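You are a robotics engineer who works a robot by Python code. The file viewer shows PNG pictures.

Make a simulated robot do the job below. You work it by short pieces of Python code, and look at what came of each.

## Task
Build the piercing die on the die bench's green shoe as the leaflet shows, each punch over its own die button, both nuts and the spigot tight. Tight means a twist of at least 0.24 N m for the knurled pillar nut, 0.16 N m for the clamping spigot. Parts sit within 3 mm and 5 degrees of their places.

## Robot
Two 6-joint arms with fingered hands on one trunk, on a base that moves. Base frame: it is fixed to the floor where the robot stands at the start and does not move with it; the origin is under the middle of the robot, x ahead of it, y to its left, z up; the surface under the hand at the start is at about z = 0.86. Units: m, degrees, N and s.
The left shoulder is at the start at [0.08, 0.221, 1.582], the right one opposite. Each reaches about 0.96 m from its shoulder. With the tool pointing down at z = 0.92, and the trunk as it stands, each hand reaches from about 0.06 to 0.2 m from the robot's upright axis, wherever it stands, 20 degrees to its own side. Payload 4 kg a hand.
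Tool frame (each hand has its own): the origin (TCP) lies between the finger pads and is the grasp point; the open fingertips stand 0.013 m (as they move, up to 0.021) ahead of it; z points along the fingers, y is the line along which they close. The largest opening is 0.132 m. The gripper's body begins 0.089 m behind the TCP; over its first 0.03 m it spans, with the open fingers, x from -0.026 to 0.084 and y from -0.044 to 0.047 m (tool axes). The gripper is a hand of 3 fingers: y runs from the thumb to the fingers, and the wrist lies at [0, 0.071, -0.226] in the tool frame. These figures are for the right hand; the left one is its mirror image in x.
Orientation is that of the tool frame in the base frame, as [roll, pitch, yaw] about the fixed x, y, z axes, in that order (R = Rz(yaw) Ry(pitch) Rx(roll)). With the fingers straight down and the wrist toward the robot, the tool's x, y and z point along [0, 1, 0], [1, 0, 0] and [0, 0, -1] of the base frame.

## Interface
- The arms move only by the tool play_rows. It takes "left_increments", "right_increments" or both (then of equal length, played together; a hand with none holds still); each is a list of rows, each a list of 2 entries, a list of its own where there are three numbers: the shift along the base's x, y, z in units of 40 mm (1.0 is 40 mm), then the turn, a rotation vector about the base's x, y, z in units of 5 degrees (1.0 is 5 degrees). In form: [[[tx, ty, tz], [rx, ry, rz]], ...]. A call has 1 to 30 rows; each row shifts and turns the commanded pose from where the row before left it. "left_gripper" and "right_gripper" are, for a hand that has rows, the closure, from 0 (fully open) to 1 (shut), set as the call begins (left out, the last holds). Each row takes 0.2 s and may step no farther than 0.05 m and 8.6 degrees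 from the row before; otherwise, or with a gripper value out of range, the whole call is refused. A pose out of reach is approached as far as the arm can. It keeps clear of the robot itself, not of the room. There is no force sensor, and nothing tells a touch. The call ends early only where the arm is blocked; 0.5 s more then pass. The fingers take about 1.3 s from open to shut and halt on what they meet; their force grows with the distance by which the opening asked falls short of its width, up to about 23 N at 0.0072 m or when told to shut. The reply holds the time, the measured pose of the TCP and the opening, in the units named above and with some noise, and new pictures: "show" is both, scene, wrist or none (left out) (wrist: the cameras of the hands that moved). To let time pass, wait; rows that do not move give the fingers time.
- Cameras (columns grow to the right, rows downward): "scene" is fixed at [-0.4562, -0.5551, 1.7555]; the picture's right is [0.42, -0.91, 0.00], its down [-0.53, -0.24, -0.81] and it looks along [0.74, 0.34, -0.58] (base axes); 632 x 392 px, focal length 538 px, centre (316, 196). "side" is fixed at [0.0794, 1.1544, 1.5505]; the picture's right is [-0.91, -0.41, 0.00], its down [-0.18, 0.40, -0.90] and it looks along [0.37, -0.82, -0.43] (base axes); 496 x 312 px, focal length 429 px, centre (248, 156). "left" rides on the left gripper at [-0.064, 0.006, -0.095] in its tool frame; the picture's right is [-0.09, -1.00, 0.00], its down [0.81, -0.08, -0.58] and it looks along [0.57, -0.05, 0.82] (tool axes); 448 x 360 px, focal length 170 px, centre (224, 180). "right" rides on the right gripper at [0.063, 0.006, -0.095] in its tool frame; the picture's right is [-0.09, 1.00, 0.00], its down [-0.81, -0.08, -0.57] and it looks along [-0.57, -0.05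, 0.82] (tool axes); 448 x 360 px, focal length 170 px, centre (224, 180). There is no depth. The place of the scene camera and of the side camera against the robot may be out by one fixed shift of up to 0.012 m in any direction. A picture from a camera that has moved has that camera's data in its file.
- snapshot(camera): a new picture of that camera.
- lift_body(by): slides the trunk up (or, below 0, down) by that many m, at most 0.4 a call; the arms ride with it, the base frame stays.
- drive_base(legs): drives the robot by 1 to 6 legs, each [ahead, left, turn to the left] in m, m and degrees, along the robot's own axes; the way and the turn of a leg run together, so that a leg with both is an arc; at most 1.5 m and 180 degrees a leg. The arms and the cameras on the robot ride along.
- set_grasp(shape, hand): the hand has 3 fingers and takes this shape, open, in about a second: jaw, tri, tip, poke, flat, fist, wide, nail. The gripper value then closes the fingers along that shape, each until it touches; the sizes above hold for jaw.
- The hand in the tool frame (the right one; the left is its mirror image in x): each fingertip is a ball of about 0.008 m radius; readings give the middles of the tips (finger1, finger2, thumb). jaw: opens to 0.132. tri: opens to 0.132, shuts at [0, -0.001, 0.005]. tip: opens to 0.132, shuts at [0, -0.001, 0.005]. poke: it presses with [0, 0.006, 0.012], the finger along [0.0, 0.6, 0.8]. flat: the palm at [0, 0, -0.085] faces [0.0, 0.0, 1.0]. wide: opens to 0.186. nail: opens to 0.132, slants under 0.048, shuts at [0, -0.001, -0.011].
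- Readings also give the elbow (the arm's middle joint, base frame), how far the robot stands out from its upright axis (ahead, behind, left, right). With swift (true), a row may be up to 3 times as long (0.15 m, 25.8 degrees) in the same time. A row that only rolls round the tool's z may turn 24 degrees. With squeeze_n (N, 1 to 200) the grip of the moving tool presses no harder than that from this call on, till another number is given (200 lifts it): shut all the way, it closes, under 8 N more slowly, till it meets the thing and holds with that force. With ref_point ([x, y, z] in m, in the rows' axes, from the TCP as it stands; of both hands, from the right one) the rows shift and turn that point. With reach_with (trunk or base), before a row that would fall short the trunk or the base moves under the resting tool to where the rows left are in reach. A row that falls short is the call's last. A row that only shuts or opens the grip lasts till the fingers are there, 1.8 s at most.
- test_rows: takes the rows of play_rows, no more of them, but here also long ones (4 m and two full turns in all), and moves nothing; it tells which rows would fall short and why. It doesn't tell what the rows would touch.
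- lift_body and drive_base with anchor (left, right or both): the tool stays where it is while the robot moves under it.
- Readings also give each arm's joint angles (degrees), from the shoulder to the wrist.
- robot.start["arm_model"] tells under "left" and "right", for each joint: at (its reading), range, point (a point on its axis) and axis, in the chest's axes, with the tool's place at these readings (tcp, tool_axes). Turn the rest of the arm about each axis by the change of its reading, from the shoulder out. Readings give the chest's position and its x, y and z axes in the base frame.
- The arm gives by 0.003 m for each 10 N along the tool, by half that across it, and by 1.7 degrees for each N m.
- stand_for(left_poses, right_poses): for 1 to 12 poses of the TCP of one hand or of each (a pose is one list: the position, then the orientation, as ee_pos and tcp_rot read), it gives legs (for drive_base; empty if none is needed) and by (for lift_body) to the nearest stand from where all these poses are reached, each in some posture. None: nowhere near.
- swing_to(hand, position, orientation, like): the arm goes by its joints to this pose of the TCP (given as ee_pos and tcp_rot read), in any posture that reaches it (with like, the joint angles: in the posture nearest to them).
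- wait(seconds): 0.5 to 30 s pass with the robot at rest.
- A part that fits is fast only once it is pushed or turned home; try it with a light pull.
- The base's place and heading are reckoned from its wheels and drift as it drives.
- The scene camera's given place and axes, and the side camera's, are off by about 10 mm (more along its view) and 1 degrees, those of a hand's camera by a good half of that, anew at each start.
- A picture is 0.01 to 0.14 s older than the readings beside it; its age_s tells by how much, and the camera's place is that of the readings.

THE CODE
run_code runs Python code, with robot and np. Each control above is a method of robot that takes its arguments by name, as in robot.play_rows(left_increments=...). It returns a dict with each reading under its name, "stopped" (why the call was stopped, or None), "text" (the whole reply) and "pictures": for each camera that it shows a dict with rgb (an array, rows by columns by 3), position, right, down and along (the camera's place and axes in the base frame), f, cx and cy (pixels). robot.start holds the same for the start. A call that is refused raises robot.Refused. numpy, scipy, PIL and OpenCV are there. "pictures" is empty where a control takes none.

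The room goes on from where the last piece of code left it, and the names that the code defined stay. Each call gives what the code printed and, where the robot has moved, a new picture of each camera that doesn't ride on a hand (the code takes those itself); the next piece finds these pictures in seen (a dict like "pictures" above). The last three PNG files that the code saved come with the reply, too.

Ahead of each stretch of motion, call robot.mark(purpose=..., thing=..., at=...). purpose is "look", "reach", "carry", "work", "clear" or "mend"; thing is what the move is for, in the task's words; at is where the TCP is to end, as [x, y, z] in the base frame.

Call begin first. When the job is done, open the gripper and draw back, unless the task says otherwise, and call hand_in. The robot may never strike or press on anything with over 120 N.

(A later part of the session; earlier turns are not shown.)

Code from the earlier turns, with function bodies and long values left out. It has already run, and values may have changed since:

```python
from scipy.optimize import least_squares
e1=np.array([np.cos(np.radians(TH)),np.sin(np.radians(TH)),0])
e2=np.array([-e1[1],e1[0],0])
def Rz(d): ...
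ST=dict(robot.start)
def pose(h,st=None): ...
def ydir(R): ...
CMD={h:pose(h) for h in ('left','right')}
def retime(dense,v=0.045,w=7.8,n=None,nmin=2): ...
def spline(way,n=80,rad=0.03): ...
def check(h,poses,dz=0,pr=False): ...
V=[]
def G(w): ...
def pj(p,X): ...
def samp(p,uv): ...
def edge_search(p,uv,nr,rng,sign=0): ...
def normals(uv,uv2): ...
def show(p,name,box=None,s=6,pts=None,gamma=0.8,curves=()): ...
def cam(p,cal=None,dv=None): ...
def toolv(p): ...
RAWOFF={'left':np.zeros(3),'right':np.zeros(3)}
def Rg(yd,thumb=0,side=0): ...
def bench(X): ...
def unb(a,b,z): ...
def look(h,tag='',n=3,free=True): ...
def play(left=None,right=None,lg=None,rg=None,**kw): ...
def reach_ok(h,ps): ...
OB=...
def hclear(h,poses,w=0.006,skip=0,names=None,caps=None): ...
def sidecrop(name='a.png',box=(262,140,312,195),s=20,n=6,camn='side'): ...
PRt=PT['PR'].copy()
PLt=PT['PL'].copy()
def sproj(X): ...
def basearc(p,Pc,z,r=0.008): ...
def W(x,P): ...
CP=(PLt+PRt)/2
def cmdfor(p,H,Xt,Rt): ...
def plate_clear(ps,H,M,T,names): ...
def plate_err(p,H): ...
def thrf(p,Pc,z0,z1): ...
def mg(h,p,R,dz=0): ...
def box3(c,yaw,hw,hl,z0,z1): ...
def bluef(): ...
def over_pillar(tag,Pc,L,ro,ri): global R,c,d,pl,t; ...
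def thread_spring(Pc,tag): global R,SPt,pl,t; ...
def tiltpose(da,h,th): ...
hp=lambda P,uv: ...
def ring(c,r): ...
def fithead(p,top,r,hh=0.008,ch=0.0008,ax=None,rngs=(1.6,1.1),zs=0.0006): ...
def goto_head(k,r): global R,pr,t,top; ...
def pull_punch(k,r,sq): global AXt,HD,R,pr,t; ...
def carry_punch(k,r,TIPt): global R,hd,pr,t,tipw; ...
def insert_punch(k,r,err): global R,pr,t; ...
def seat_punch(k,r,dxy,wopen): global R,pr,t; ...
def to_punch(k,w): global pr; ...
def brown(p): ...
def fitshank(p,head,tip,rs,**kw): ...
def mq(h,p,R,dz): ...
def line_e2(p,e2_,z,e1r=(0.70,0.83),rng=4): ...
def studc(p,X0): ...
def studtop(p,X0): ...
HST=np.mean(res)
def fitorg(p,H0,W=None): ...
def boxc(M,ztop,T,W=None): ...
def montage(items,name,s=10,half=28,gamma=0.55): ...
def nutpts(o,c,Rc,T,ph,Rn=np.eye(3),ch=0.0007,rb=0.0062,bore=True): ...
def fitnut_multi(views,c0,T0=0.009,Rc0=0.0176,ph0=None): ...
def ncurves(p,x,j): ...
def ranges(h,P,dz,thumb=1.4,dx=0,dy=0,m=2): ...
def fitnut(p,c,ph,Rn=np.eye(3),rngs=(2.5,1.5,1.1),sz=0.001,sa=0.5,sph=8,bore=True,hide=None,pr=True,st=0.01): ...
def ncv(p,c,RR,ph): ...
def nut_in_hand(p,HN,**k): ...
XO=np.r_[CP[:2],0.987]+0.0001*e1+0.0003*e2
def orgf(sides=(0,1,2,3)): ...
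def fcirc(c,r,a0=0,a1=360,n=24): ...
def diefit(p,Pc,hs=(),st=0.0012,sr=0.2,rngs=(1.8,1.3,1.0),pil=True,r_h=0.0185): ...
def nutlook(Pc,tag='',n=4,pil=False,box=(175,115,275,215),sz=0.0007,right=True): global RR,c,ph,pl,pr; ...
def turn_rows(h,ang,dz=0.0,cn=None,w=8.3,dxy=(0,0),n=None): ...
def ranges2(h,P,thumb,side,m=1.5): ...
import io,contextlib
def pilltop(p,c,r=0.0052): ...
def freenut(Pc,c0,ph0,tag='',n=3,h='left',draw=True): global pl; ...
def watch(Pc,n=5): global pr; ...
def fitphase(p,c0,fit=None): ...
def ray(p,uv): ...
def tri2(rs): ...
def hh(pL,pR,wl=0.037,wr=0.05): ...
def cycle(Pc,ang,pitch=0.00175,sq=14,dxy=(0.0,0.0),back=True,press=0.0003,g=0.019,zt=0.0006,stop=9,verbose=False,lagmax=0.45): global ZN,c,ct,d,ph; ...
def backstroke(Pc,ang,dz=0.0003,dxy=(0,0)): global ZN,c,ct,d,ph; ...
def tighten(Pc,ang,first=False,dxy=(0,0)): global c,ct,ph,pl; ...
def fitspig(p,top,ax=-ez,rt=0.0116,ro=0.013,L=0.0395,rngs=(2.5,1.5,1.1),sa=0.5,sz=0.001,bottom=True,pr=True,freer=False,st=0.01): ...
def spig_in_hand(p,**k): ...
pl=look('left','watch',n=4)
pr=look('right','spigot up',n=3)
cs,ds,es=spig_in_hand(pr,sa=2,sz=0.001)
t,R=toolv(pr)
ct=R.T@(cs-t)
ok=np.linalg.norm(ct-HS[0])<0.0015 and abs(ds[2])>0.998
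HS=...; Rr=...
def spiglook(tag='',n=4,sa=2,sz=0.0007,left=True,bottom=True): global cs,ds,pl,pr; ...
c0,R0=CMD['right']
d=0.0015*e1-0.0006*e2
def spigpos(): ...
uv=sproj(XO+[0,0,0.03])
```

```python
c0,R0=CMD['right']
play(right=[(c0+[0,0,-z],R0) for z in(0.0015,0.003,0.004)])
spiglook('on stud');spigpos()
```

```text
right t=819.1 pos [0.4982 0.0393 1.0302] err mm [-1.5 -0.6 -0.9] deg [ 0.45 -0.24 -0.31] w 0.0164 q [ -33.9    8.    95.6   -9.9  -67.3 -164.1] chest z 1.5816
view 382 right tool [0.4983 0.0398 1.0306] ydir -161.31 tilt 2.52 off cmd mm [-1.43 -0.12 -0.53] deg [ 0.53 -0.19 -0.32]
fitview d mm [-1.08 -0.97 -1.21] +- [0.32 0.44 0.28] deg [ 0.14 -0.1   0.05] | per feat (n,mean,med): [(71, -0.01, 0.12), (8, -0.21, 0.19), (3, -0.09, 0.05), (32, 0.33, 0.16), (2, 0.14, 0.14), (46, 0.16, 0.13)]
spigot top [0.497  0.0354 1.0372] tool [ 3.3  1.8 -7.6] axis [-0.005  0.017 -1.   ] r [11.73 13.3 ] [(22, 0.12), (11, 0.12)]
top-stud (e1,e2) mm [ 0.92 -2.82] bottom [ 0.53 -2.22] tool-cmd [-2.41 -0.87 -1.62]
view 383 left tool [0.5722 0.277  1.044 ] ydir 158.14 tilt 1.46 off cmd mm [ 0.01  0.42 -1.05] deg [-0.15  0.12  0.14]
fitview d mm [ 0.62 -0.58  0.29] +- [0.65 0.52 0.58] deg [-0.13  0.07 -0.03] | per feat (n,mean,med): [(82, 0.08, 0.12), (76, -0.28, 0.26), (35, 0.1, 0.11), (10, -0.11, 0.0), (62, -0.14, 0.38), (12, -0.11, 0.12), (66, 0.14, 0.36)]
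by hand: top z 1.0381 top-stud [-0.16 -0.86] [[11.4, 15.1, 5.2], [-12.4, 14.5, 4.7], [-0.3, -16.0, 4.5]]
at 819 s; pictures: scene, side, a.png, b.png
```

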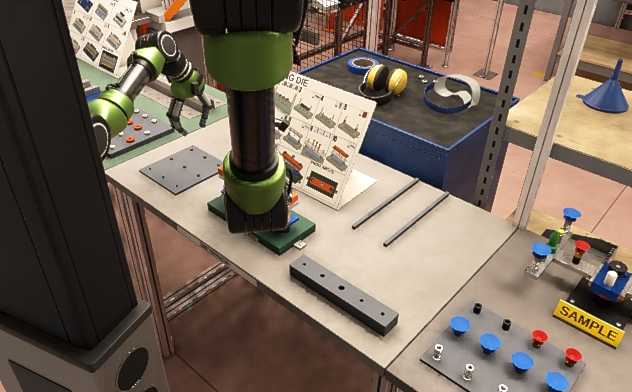

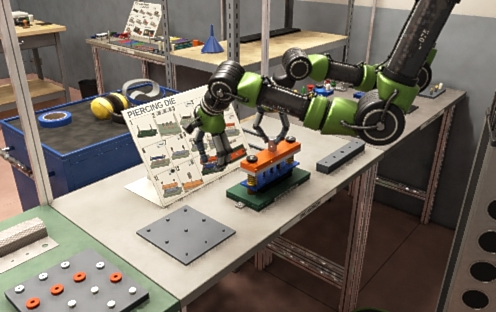

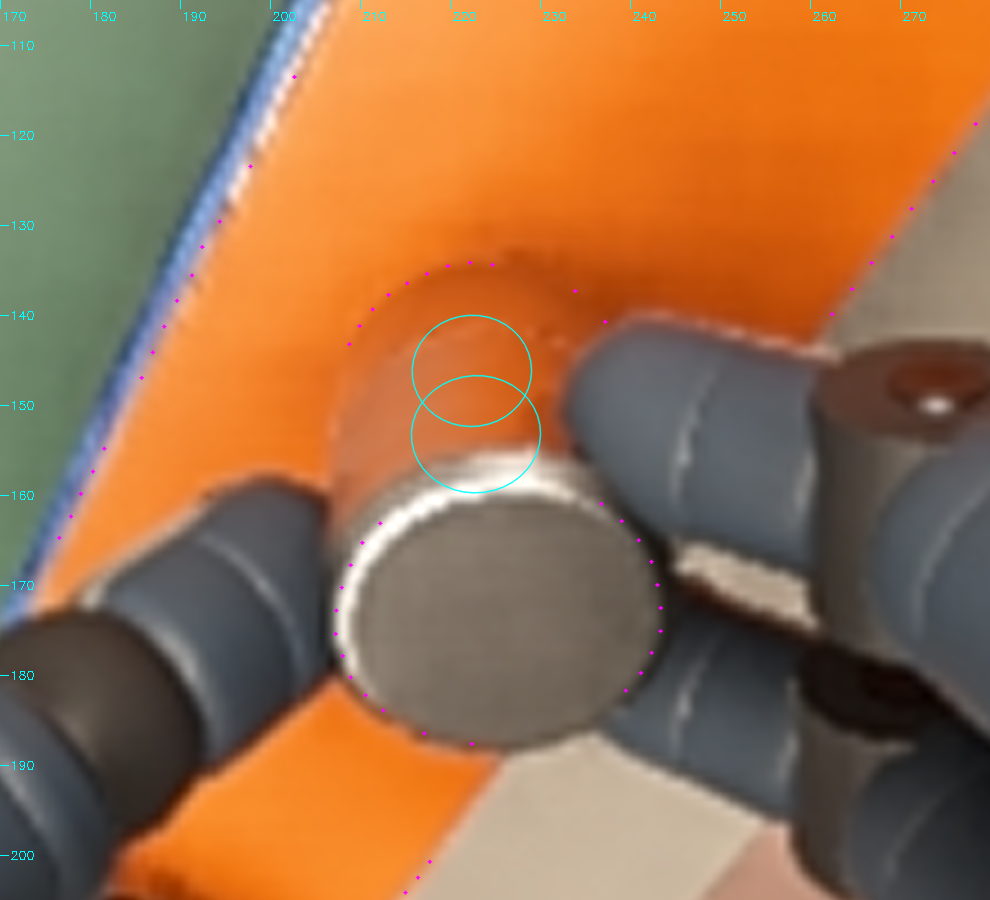

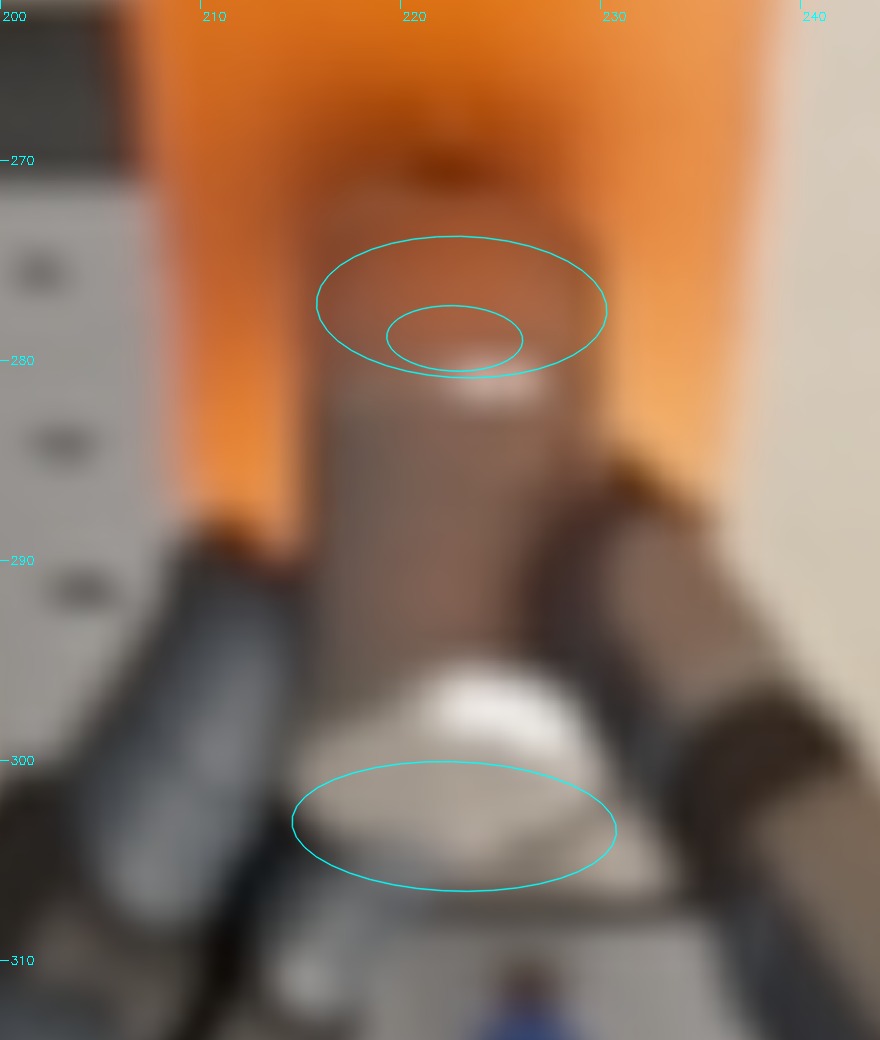

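```python
def fitspig2(p,top,sz=0.0005,rngs=(3,1.6,1.1),pr=True):
    """top face edge (either sign) and far outline; upright"""
    top=np.array(top,float);o=cam(p)[0];az=np.arctan2(*(o-top)[1::-1])
    a0=az+np.linspace(-1.5,1.5,19);a1=az+np.linspace(2.0,2*np.pi-2.0,17)
    A=np.r_[a0,a1];rr=np.r_[[0.0113]*19,[0.013]*17];zz=np.r_[[0]*19,[-0.0013]*17];I=np.r_[[0]*19,[1]*17]
    P0=np.c_[rr*np.cos(A),rr*np.sin(A),zz];T=np.c_[-np.sin(A),np.cos(A),0*A];x=np.zeros(3)
    for rng in rngs:
        P=top+x+P0;uv=pj(p,P);nr=normals(uv,pj(p,P+1e-4*T));nr*=np.sign(((uv-pj(p,(top+x)[None]))*nr).sum(1))[:,None]
        e,m,ok=edge_search(p,uv,nr,rng,sign=1);ok&=m>8
        s=least_squares(lambda y:np.r_[np.sum((pj(p,top+y+P0[ok])-e[ok])*nr[ok],1),0.3*y[2]/sz],x,loss='cauchy',f_scale=0.3,x_scale=1e-3);x=s.x
    t,R=toolv(p);c=top+x;r=s.fun[:ok.sum()]
    if pr:print('spigot2',np.round(c,4),'tool',np.round(R.T@(c-t)*1e3,1),'vs stud',np.round((bench(c)-bench(XO))[:2]*1e3,1),[(int((I[ok]==i).sum()),round(float(np.median(abs(r[I[ok]==i]))),2)) for i in range(2) if (I[ok]==i).any()])
    return c,e[ok]
for i,z in((378,1.0495),(380,1.0413),(382,1.035)):
    p=V[i];t,R=toolv(p);c0=t+R@HS[0];c0[2]=z;cs,es=fitspig2(p,c0,sz=0.001)
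show(pr,'a.png',(195,125,255,200),14,gamma=0.9,pts=es)
print(V[383].keys())
```

```text
spigot2 [0.4957 0.0385 1.0503] tool [ 1.7  1.7 -9.4] vs stud [-1.2 -0.2] [(14, 0.07), (17, 0.15)]
spigot2 [0.4973 0.039  1.0407] tool [ 1.4  1.7 -8. ] vs stud [0.2 0.8] [(14, 0.13), (16, 0.22)]
spigot2 [0.496  0.0371 1.0352] tool [ 1.4  2.1 -5.7] vs stud [-0.5 -1.4] [(14, 0.16), (15, 0.23)]
dict_keys(['position', 'right', 'down', 'along', 'f', 'cx', 'cy', 'age_s', 'rgb', 'r', 'h', 'st', 'cmd', 'tag', 'i', 'raw', 'free', 'dv', 'R0', 'lin'])
at 819 s; pictures: a.png
```

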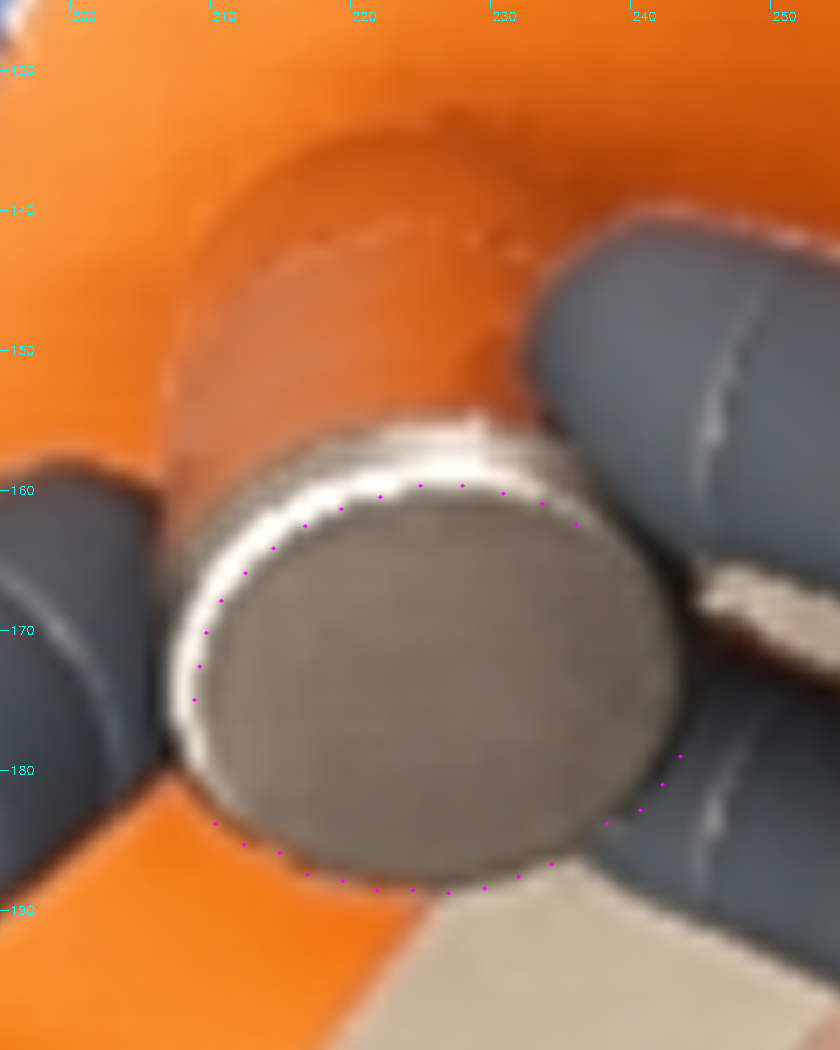

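```python
SC=np.array([0.0012,0.0019,0.0046])
h='right';c0,R0=CMD[h];q=(c0+[0,0,-0.002],R0);CMD[h]=q;Rr=[q,q]+turn_rows(h,-100,-0.0008,cn=SC);CMD[h]=(c0,R0)
print(check(h,Rr),reach_ok(h,Rr),hclear(h,Rr,w=0.016,names=['orange','nutL','nutR','PL','PR','leaf']),min(hh(CMD['left'],r,wr=0.02)[0] for r in Rr))
robot.mark(purpose='work',thing='clamping spigot',at=[float(x) for x in Rr[-1][0]])
play(right=Rr,rg=G(0.012),squeeze_n=14)
def spigfree(z0,tag='',n=3,sz=0.0007,draw=True):
    global pr,cs
    pr=look('right',tag,n=n);top=np.r_[XO[:2],z0];hs=[top-[0,0,z] for z in(0.002,0.013,0.025,0.037)];nuts=[np.r_[P[:2],0.994] for P in(PLt,PRt)]
    e=diefit(pr,CP,hs+nuts,pil=False,r_h=0.018);cs,es=fitspig2(pr,top,sz=sz);t,R=toolv(pr)
    print('tool-cmd',np.round((t-CMD['right'][0])*1e3,1),'lag %.2f'%((ydir(R)-ydir(CMD['right'][1])+180)%360-180),'w',ST['right_grip_width'],np.round(np.array(ST['right_fingertips'])*1e3,1).tolist())
    if draw:show(pr,'a.png',(170,105,280,205),9,gamma=0.9,pts=np.r_[e,es])
    return R.T@(cs-t)
def watchS(n=6,name='b.png'):
    global pl
    pl=look('left','watch',n=n);show(pl,name,(200,258,245,312),18,gamma=0.8);return pl
ct=spigfree(1.033,'stroke1');watchS();
```

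```text
1.6900253512753238 True {'orange': (np.float64(27.2), 36)} 0.09730260909601535
right t=822.9 pos [0.4963 0.0367 1.029 ] err mm [-3.4  0.6  0.7] deg [-0.05 -0.16  0.09] w 0.0169 q [ -37.7   21.2   77.1  -35.4 -114.   -71.6] chest z 1.5826
view 384 right tool [0.4973 0.0373 1.0299] ydir 98.96 tilt 2.77 off cmd mm [-2.31  1.15  1.61] deg [-0.1  -0.13 -0.03]
fitview d mm [ 0.33 -0.39 -1.28] +- [0.29 0.51 0.24] deg [ 0.02 -0.06  0.03] | per feat (n,mean,med): [(80, -0.05, 0.25), (10, 0.17, 0.14), (13, -0.38, 0.38), (7, -0.38, 0.46), (27, -0.22, 0.36), (65, -0.03, 0.12)]
spigot2 [0.4971 0.0387 1.0343] tool [ 0.4  2.1 -5.5] vs stud [0.1 0.4] [(4, 0.1), (12, 0.04)]
tool-cmd [-1.9  0.8  0.4] lag 0.01 w 0.0169 [[12.5, 15.1, 3.9], [-12.4, 14.5, 4.7], [0.2, -15.0, 2.9]]
view 385 left tool [0.5721 0.2779 1.0439] ydir 158.04 tilt 1.49 off cmd mm [-0.08  1.36 -1.14] deg [-0.24  0.17  0.05]
at 823 s; pictures: scene, side, a.png, b.png
```

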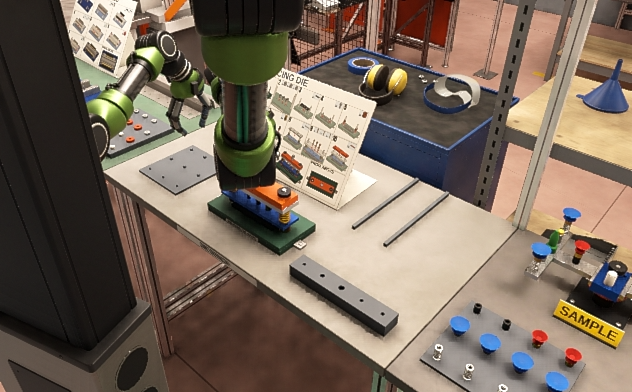

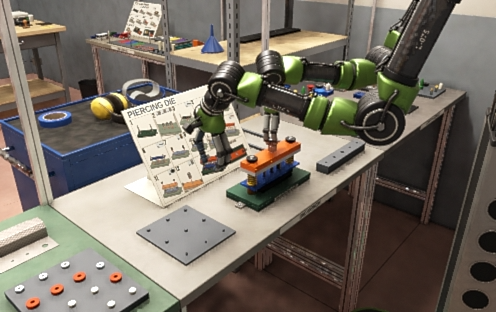

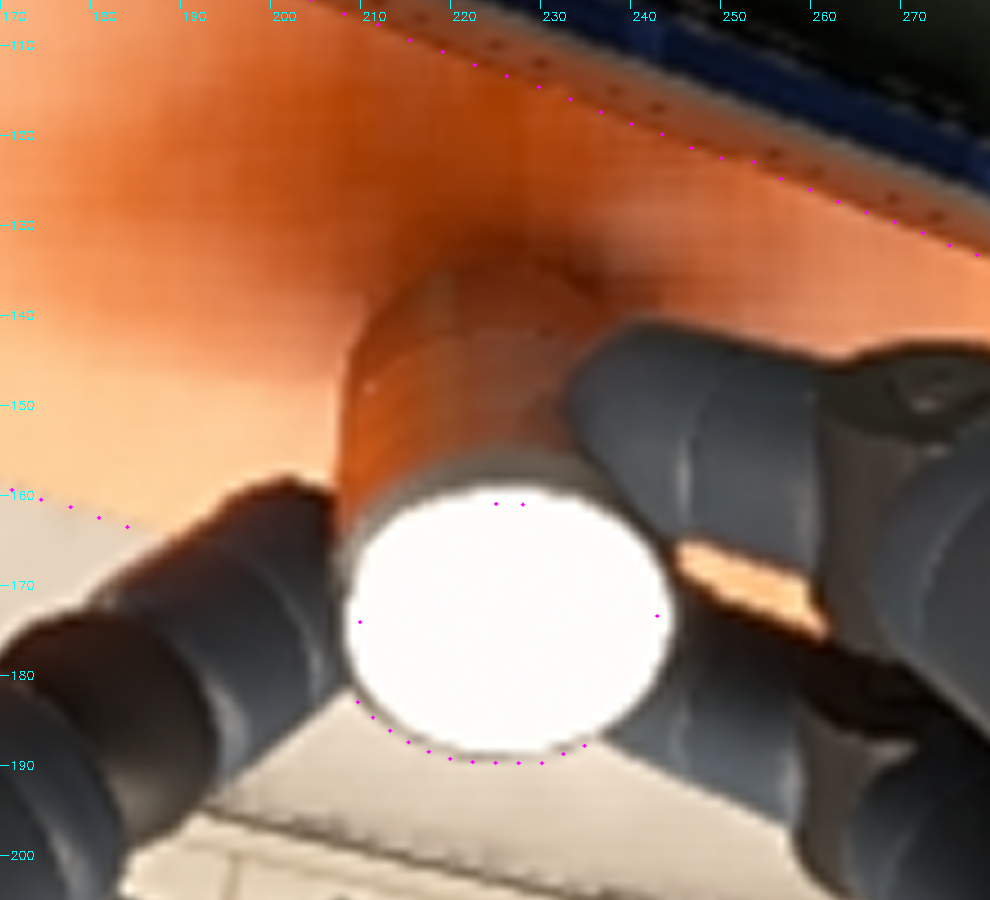

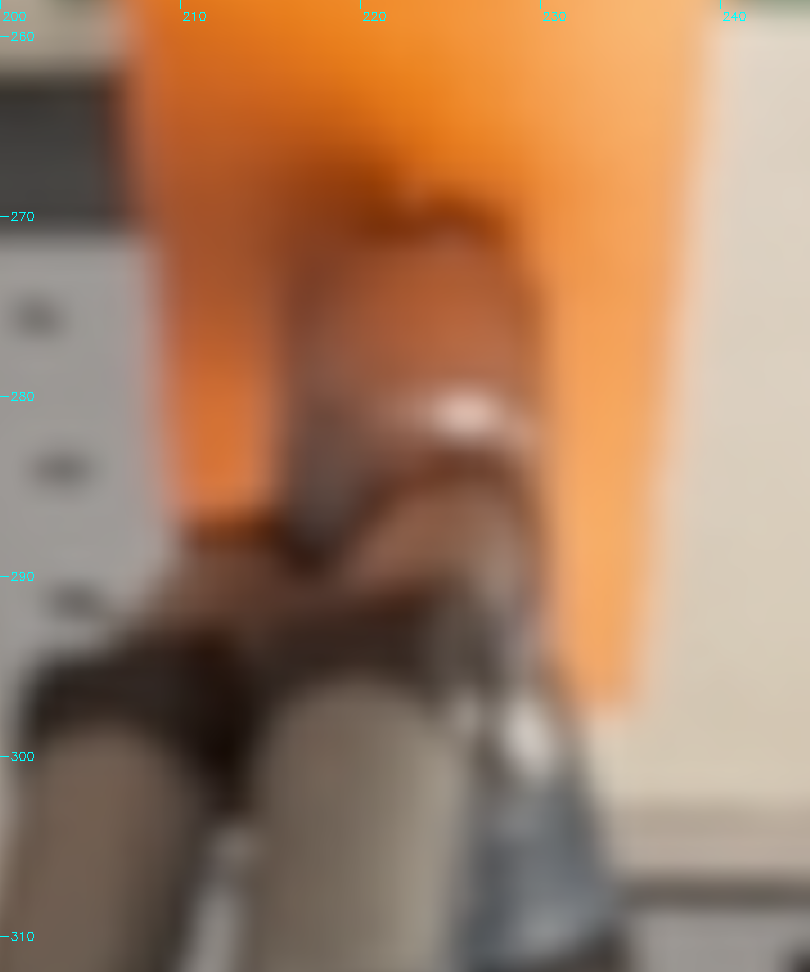

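```python
Rr=[CMD['right']]+turn_rows('right',103,0.0005,cn=SC,w=15);print(check('right',Rr),reach_ok('right',Rr))
play(right=Rr,rg=G(0.031),swift=True)
ct=spigfree(1.0338,'back');watchS(8)
def shiftv(pa,pb,box,mask=None):
    """pixel shift of a patch from view a to view b"""
    u,v=np.meshgrid(np.arange(box[0],box[2]+.01,0.5),np.arange(box[1],box[3]+.01,0.5));uv=np.c_[u.ravel(),v.ravel()]
    A=samp(pa,uv);A=A-A.mean(0)
    def f(x):
        B=samp(pb,uv+x[:2]);B=B-B.mean(0);return (B*x[2]-A).ravel()
    best=min((least_squares(f,[0,y0,1],loss='soft_l1',f_scale=5,diff_step=None,x_scale=[1,1,.1]) for y0 in(0.01,-0.8)),key=lambda s:s.cost)
    return best.x[:2],np.sqrt(np.mean(best.fun**2))
for bx in((208,232,238,252),(216,268,229,284),(217,293,229,303)):print(bx,shiftv(V[383],pl,bx))
```

```text
2.121548447043665 True
right t=826.3 pos [0.4984 0.0396 1.0277] err mm [-1.2 -0.4 -1.1] deg [ 0.46 -0.22  0.09] w 0.0317 q [ -33.6    7.9   95.3   -7.8  -66.4 -167.7] chest z 1.5823
view 386 right tool [0.4986 0.0408 1.0275] ydir -157.98 tilt 2.54 off cmd mm [-1.06  0.79 -1.28] deg [ 0.46 -0.17  0.02]
fitview d mm [-1.7   0.07 -1.78] +- [0.33 0.78 0.31] deg [-0.06 -0.13 -0.13] | per feat (n,mean,med): [(70, 0.09, 0.15), (9, 0.04, 0.04), (28, 0.14, 0.17), (1, -0.38, 0.38), (46, 0.07, 0.08)]
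spigot2 [0.4962 0.0387 1.0337] tool [ 1.6  2.1 -8. ] vs stud [-0.8  0.1] [(15, 0.11), (17, 0.12)]
tool-cmd [-2.4  0.8 -3.2] lag -0.10 w 0.0317 [[12.1, 24.3, 4.9], [-11.8, 23.7, 5.1], [-0.6, -23.8, 3.8]]
view 387 left tool [0.5731 0.2771 1.0439] ydir 158.03 tilt 1.47 off cmd mm [ 0.88  0.5  -1.1 ] deg [-0.17  0.13  0.03]
(208, 232, 238, 252) (array([-0.1196,  0.1287]), np.float64(5.030575735670363))
(216, 268, 229, 284) (array([-0.2   , -0.2907]), np.float64(9.873474910030135))
(217, 293, 229, 303) (array([ 0.0646, -0.3646]), np.float64(8.189984733417901))
at 826 s; pictures: scene, side, a.png, b.png
```

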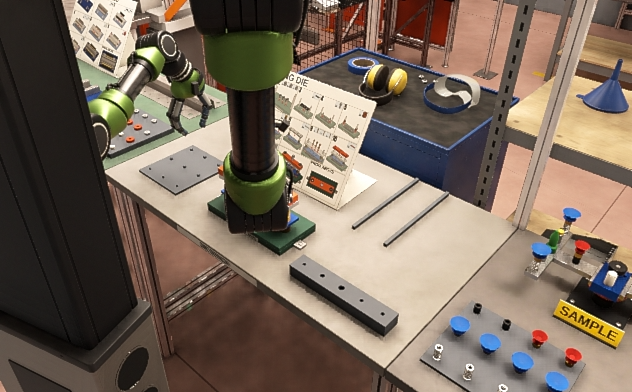

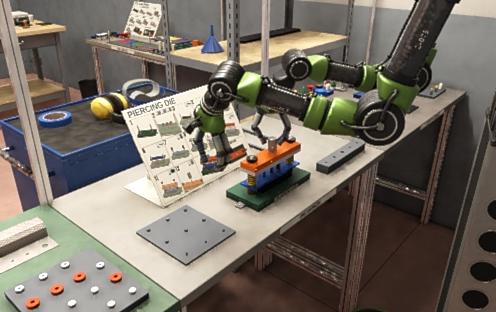

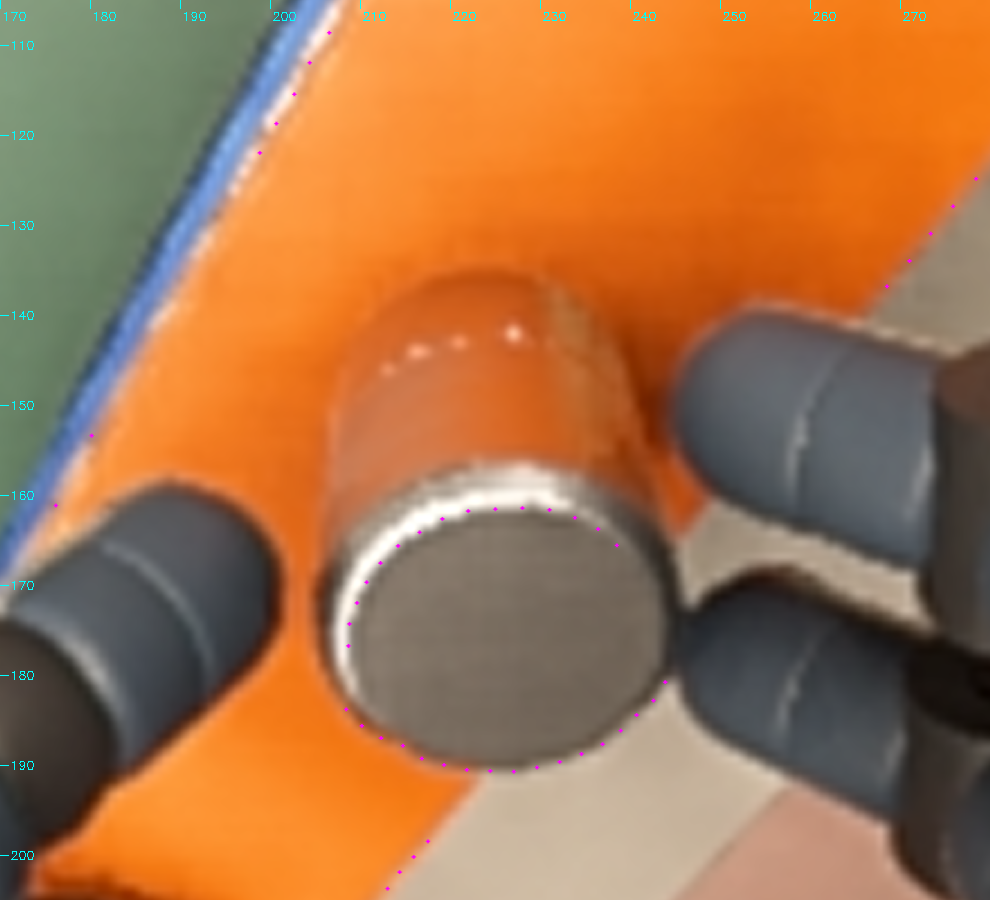

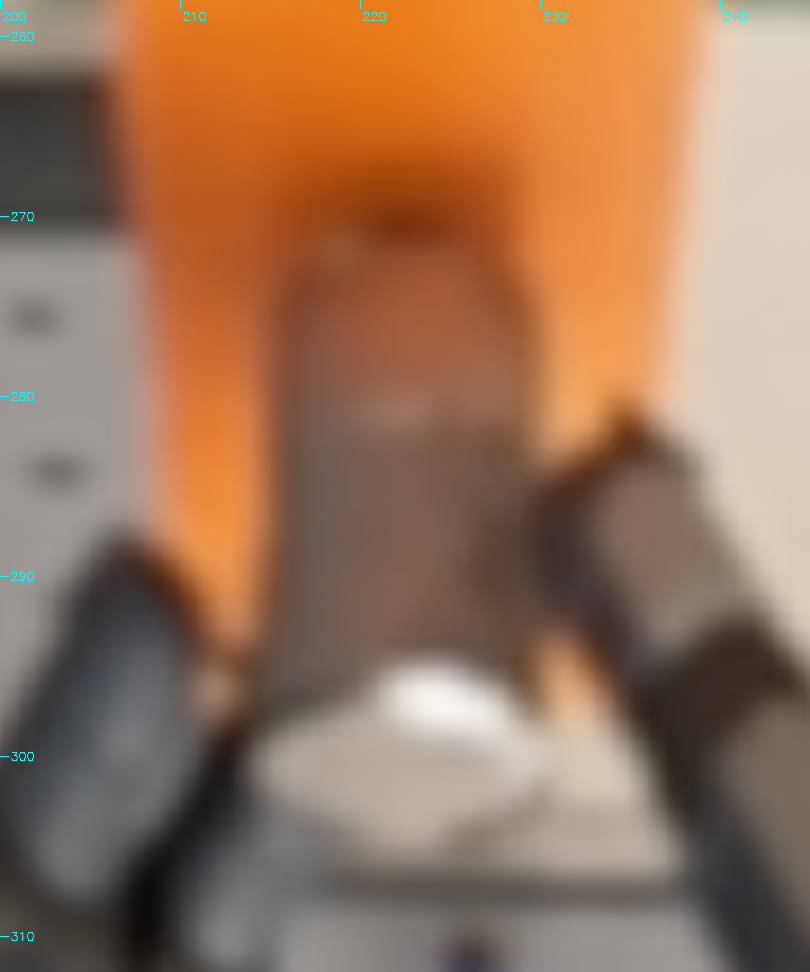

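```python
REF=pl;SLOG=[0.0];ZS=1.0337
def sheight(p):
    a,_=shiftv(REF,p,(208,232,238,252));y0=-SLOG[-1]*0.69-0.3
    u,v=np.meshgrid(np.arange(216,229.01,0.5),np.arange(292,302.01,0.5));uv=np.c_[u.ravel(),v.ravel()];A=samp(REF,uv);A=A-A.mean(0)
    def f(x):
        B=samp(p,uv+x[:2]);B=B-B.mean(0);return (B*x[2]-A).ravel()
    s=least_squares(f,[0.01,y0,1],loss='soft_l1',f_scale=5,x_scale=[1,1,.1])
    return -(s.x[1]-a[1]*0.8)/0.69,np.sqrt(np.mean(s.fun**2))
def scycle(ang=102,g=0.012,sq=14,press=0.0004,back=True,dxy=(0.0005,-0.0003),lagmax=0.4):
    global ct,ZS
    h='right';t,R=toolv(pr);buf=io.StringIO();adv=0.00175*ang/360
    corr=np.clip(R@(ct-[0.0012,0.002,-0.008])*0.5,-0.0008,0.0008)
    with contextlib.redirect_stdout(buf):
        Rr=[CMD[h]]+turn_rows(h,-ang,-adv-press,cn=SC,dxy=dxy);assert check(h,Rr)>1
        play(right=Rr,rg=G(g),squeeze_n=sq)
        ct1=spigfree(ZS-adv,'stroke end',n=2);lag=(ydir(pose(h)[1])-ydir(CMD[h][1])+180)%360-180
        msg='end: lag %.2f ct %s off %s w %.4f tips %s'%(lag,np.round(ct1*1e3,1),np.round((toolv(pr)[0]-CMD[h][0])*1e3,1),ST['right_grip_width'],np.round(np.array(ST['right_fingertips'])[:,1]*1e3,1))
        seated=lag>lagmax
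        if back and not seated:
            Rr=[CMD[h]]+turn_rows(h,ang,press+corr[2],cn=SC,w=15,dxy=corr[:2]-np.array(dxy))
            play(right=Rr,rg=G(0.031),swift=True)
            watchS(6);dn,rms=sheight(pl);SLOG.append(dn);ZS=1.0337-dn*1e-3
            ct=spigfree(ZS,'back',sz=0.0004)
            msg+=' | back: down %.2f (rms %.1f) top %.4f ct %s lag %.2f'%(dn,rms,cs[2],np.round(ct*1e3,1),(ydir(pose(h)[1])-ydir(CMD[h][1])+180)%360-180)
    print(msg);return seated
for k in range(3):
    if scycle():break
```

```text
end: lag -0.20 ct [ 1.5  2.6 -8.9] off [-2.  1. -2.] w 0.0211 tips [ 18.4  16.8 -18.2] | back: down 0.24 (rms 4.3) top 1.0343 ct [ 1.   2.2 -8.3] lag -0.11
end: lag -0.20 ct [ 0.4  2.9 -8.1] off [-2.4  1.  -2. ] w 0.0200 tips [ 18.6  19.4 -17.2] | back: down 0.89 (rms 4.3) top 1.0328 ct [ 1.3  1.8 -7.3] lag -0.09
end: lag -0.30 ct [ 0.7  2.8 -7.6] off [-1.8  1.  -1.8] w 0.0228 tips [ 19.5  18.2 -16.7] | back: down 1.30 (rms 5.7) top 1.0331 ct [ 0.3  1.7 -8.1] lag -0.40
at 849 s; pictures: scene, side, b.png, a.png
```

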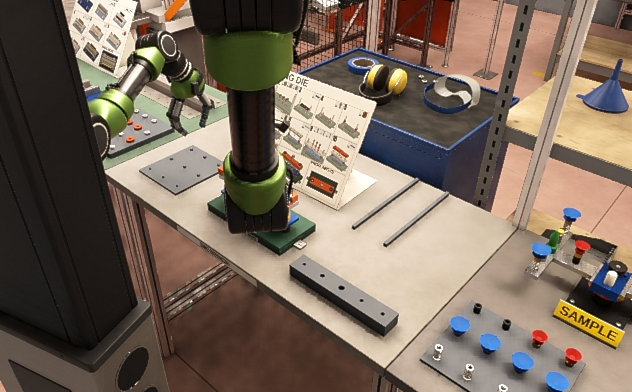

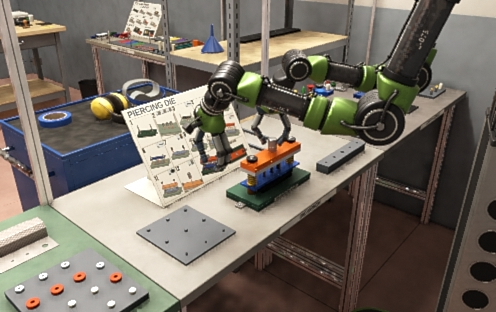

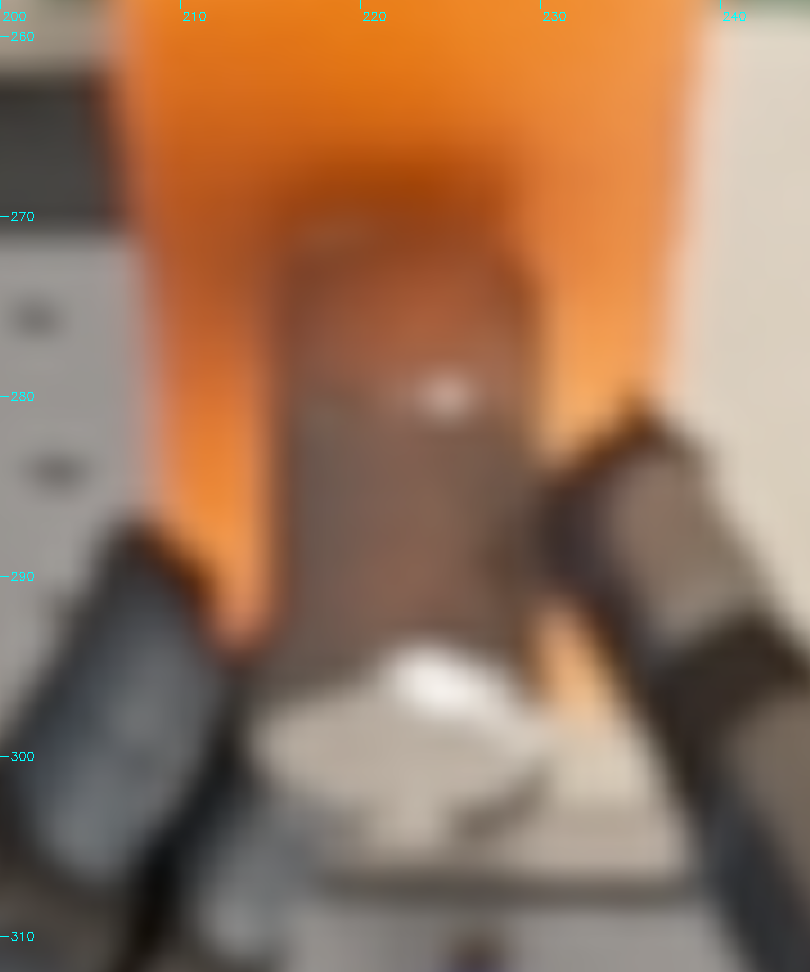

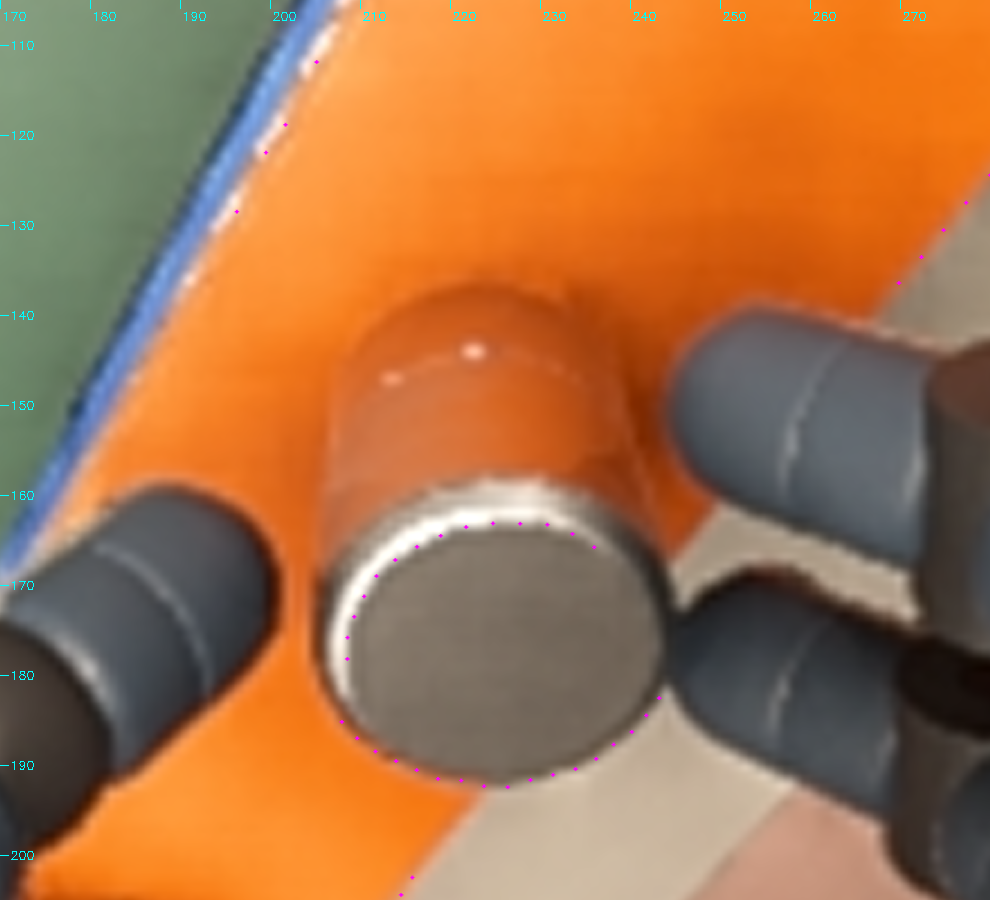

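```python
for k in range(7):
    if scycle(lagmax=0.15):break
```

```text
end: lag -0.51 ct [-1.3  2.6 -7.7] off [-3.4  0.8 -2. ] w 0.0212 tips [ 17.5  19.4 -18.3] | back: down 1.75 (rms 5.4) top 1.0324 ct [ 1.1  2.1 -8.6] lag -0.39
end: lag -0.49 ct [-0.8  2.3 -7.8] off [-2.7  0.9 -2.3] w 0.0205 tips [ 16.8  17.8 -17.4] | back: down 2.35 (rms 5.4) top 1.0321 ct [ 0.7  1.7 -8.9] lag -0.41
end: lag -0.50 ct [-1.2  2.4 -8.3] off [-3.4  0.6 -3. ] w 0.0198 tips [ 16.6  17.9 -18.2] | back: down 3.01 (rms 4.0) top 1.0314 ct [ 1.4  1.7 -8.7] lag -0.49
end: lag -0.51 ct [ 1.2  2.7 -9.4] off [-2.1  0.5 -3. ] w 0.0202 tips [ 18.3  17.7 -17.6] | back: down 3.22 (rms 5.6) top 1.0309 ct [ 1.5  2.2 -8.6] lag -0.61
end: lag -0.40 ct [-0.4  2.4 -8.1] off [-2.5  0.6 -3.5] w 0.0195 tips [ 18.2  18.  -18.1] | back: down 3.69 (rms 6.2) top 1.0302 ct [ 1.2  1.6 -8.7] lag -0.49
end: lag -0.39 ct [-0.4  2.1 -8.2] off [-2.8  0.8 -3.9] w 0.0213 tips [ 18.5  16.5 -18.2] | back: down 4.25 (rms 7.0) top 1.0303 ct [ 1.2  1.6 -9.4] lag -0.62
end: lag -0.69 ct [ 0.4  2.8 -9.1] off [-2.7  0.4 -4.4] w 0.0199 tips [ 17.5  18.1 -17. ] | back: down 4.66 (rms 6.2) top 1.0298 ct [ 1.5  2.1 -8.6] lag -0.70
at 899 s; pictures: scene, side, b.png, a.png
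```

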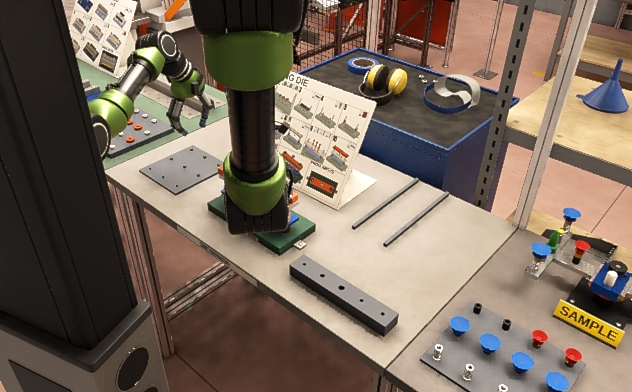

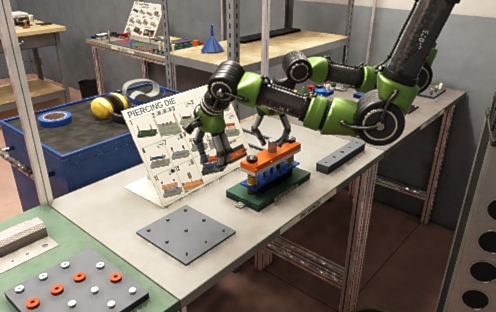

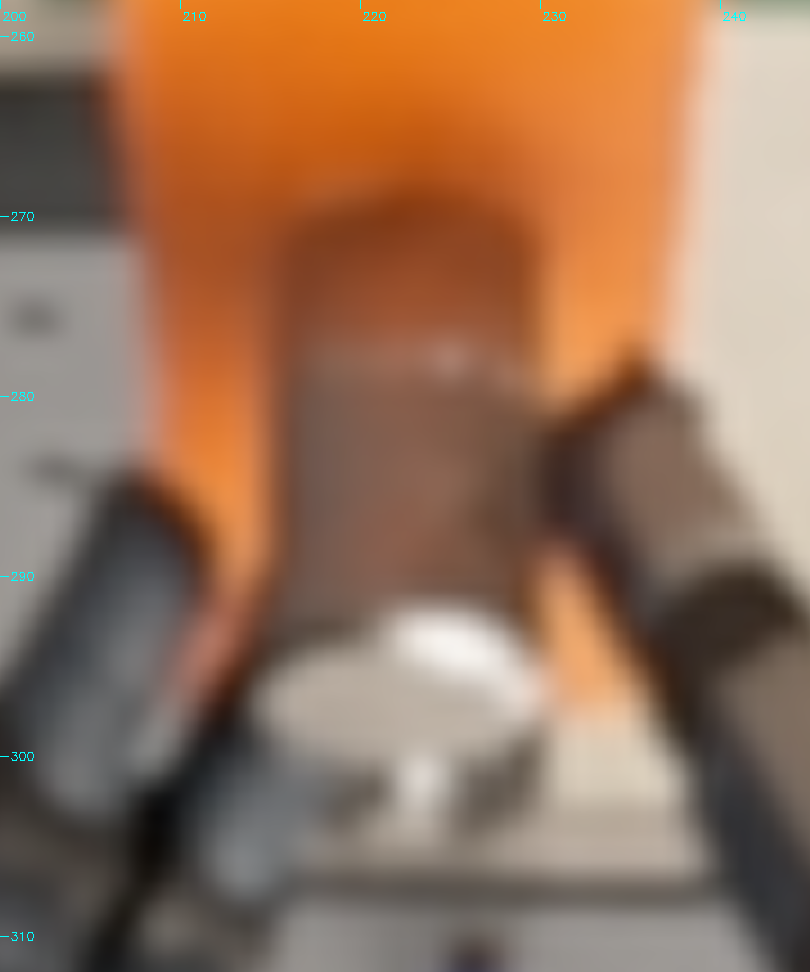

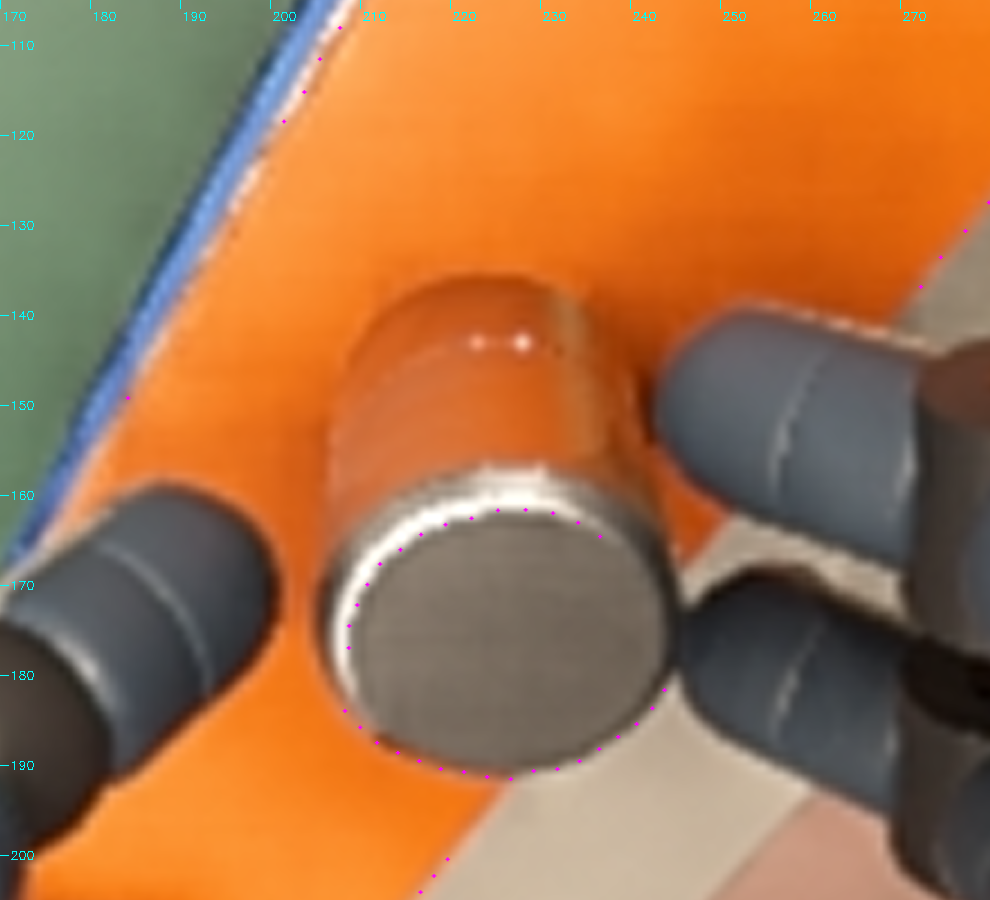

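```python
CMD['right']=(CMD['right'][0]+[-0.001,0,-0.002],Rz(-0.65)@CMD['right'][1]);RAWOFF['right']=RAWOFF['right']+[-0.001,0,-0.002]
for k in range(3):
    if scycle(ang=101.5,lagmax=0.2):break
```

```text
end: lag -0.14 ct [-0.1  2.5 -7.8] off [-1.8  0.4 -2.6] w 0.0191 tips [ 18.8  16.8 -16.8] | back: down 5.46 (rms 4.3) top 1.0291 ct [ 1.3  2.3 -8.3] lag -0.06
end: lag -0.25 ct [-0.4  2.7 -7.7] off [-2.   0.2 -2.7] w 0.0225 tips [ 18.7  18.4 -16.2] | back: down 5.86 (rms 4.7) top 1.0282 ct [ 0.9  1.9 -8.2] lag 0.05
end: lag -0.15 ct [ 0.3  2.9 -8.7] off [-1.7  0.4 -3.2] w 0.0199 tips [ 17.6  18.1 -16.7] | back: down 6.15 (rms 7.1) top 1.0275 ct [ 0.8  2.  -9. ] lag -0.05
at 921 s; pictures: scene, side, b.png, a.png
```

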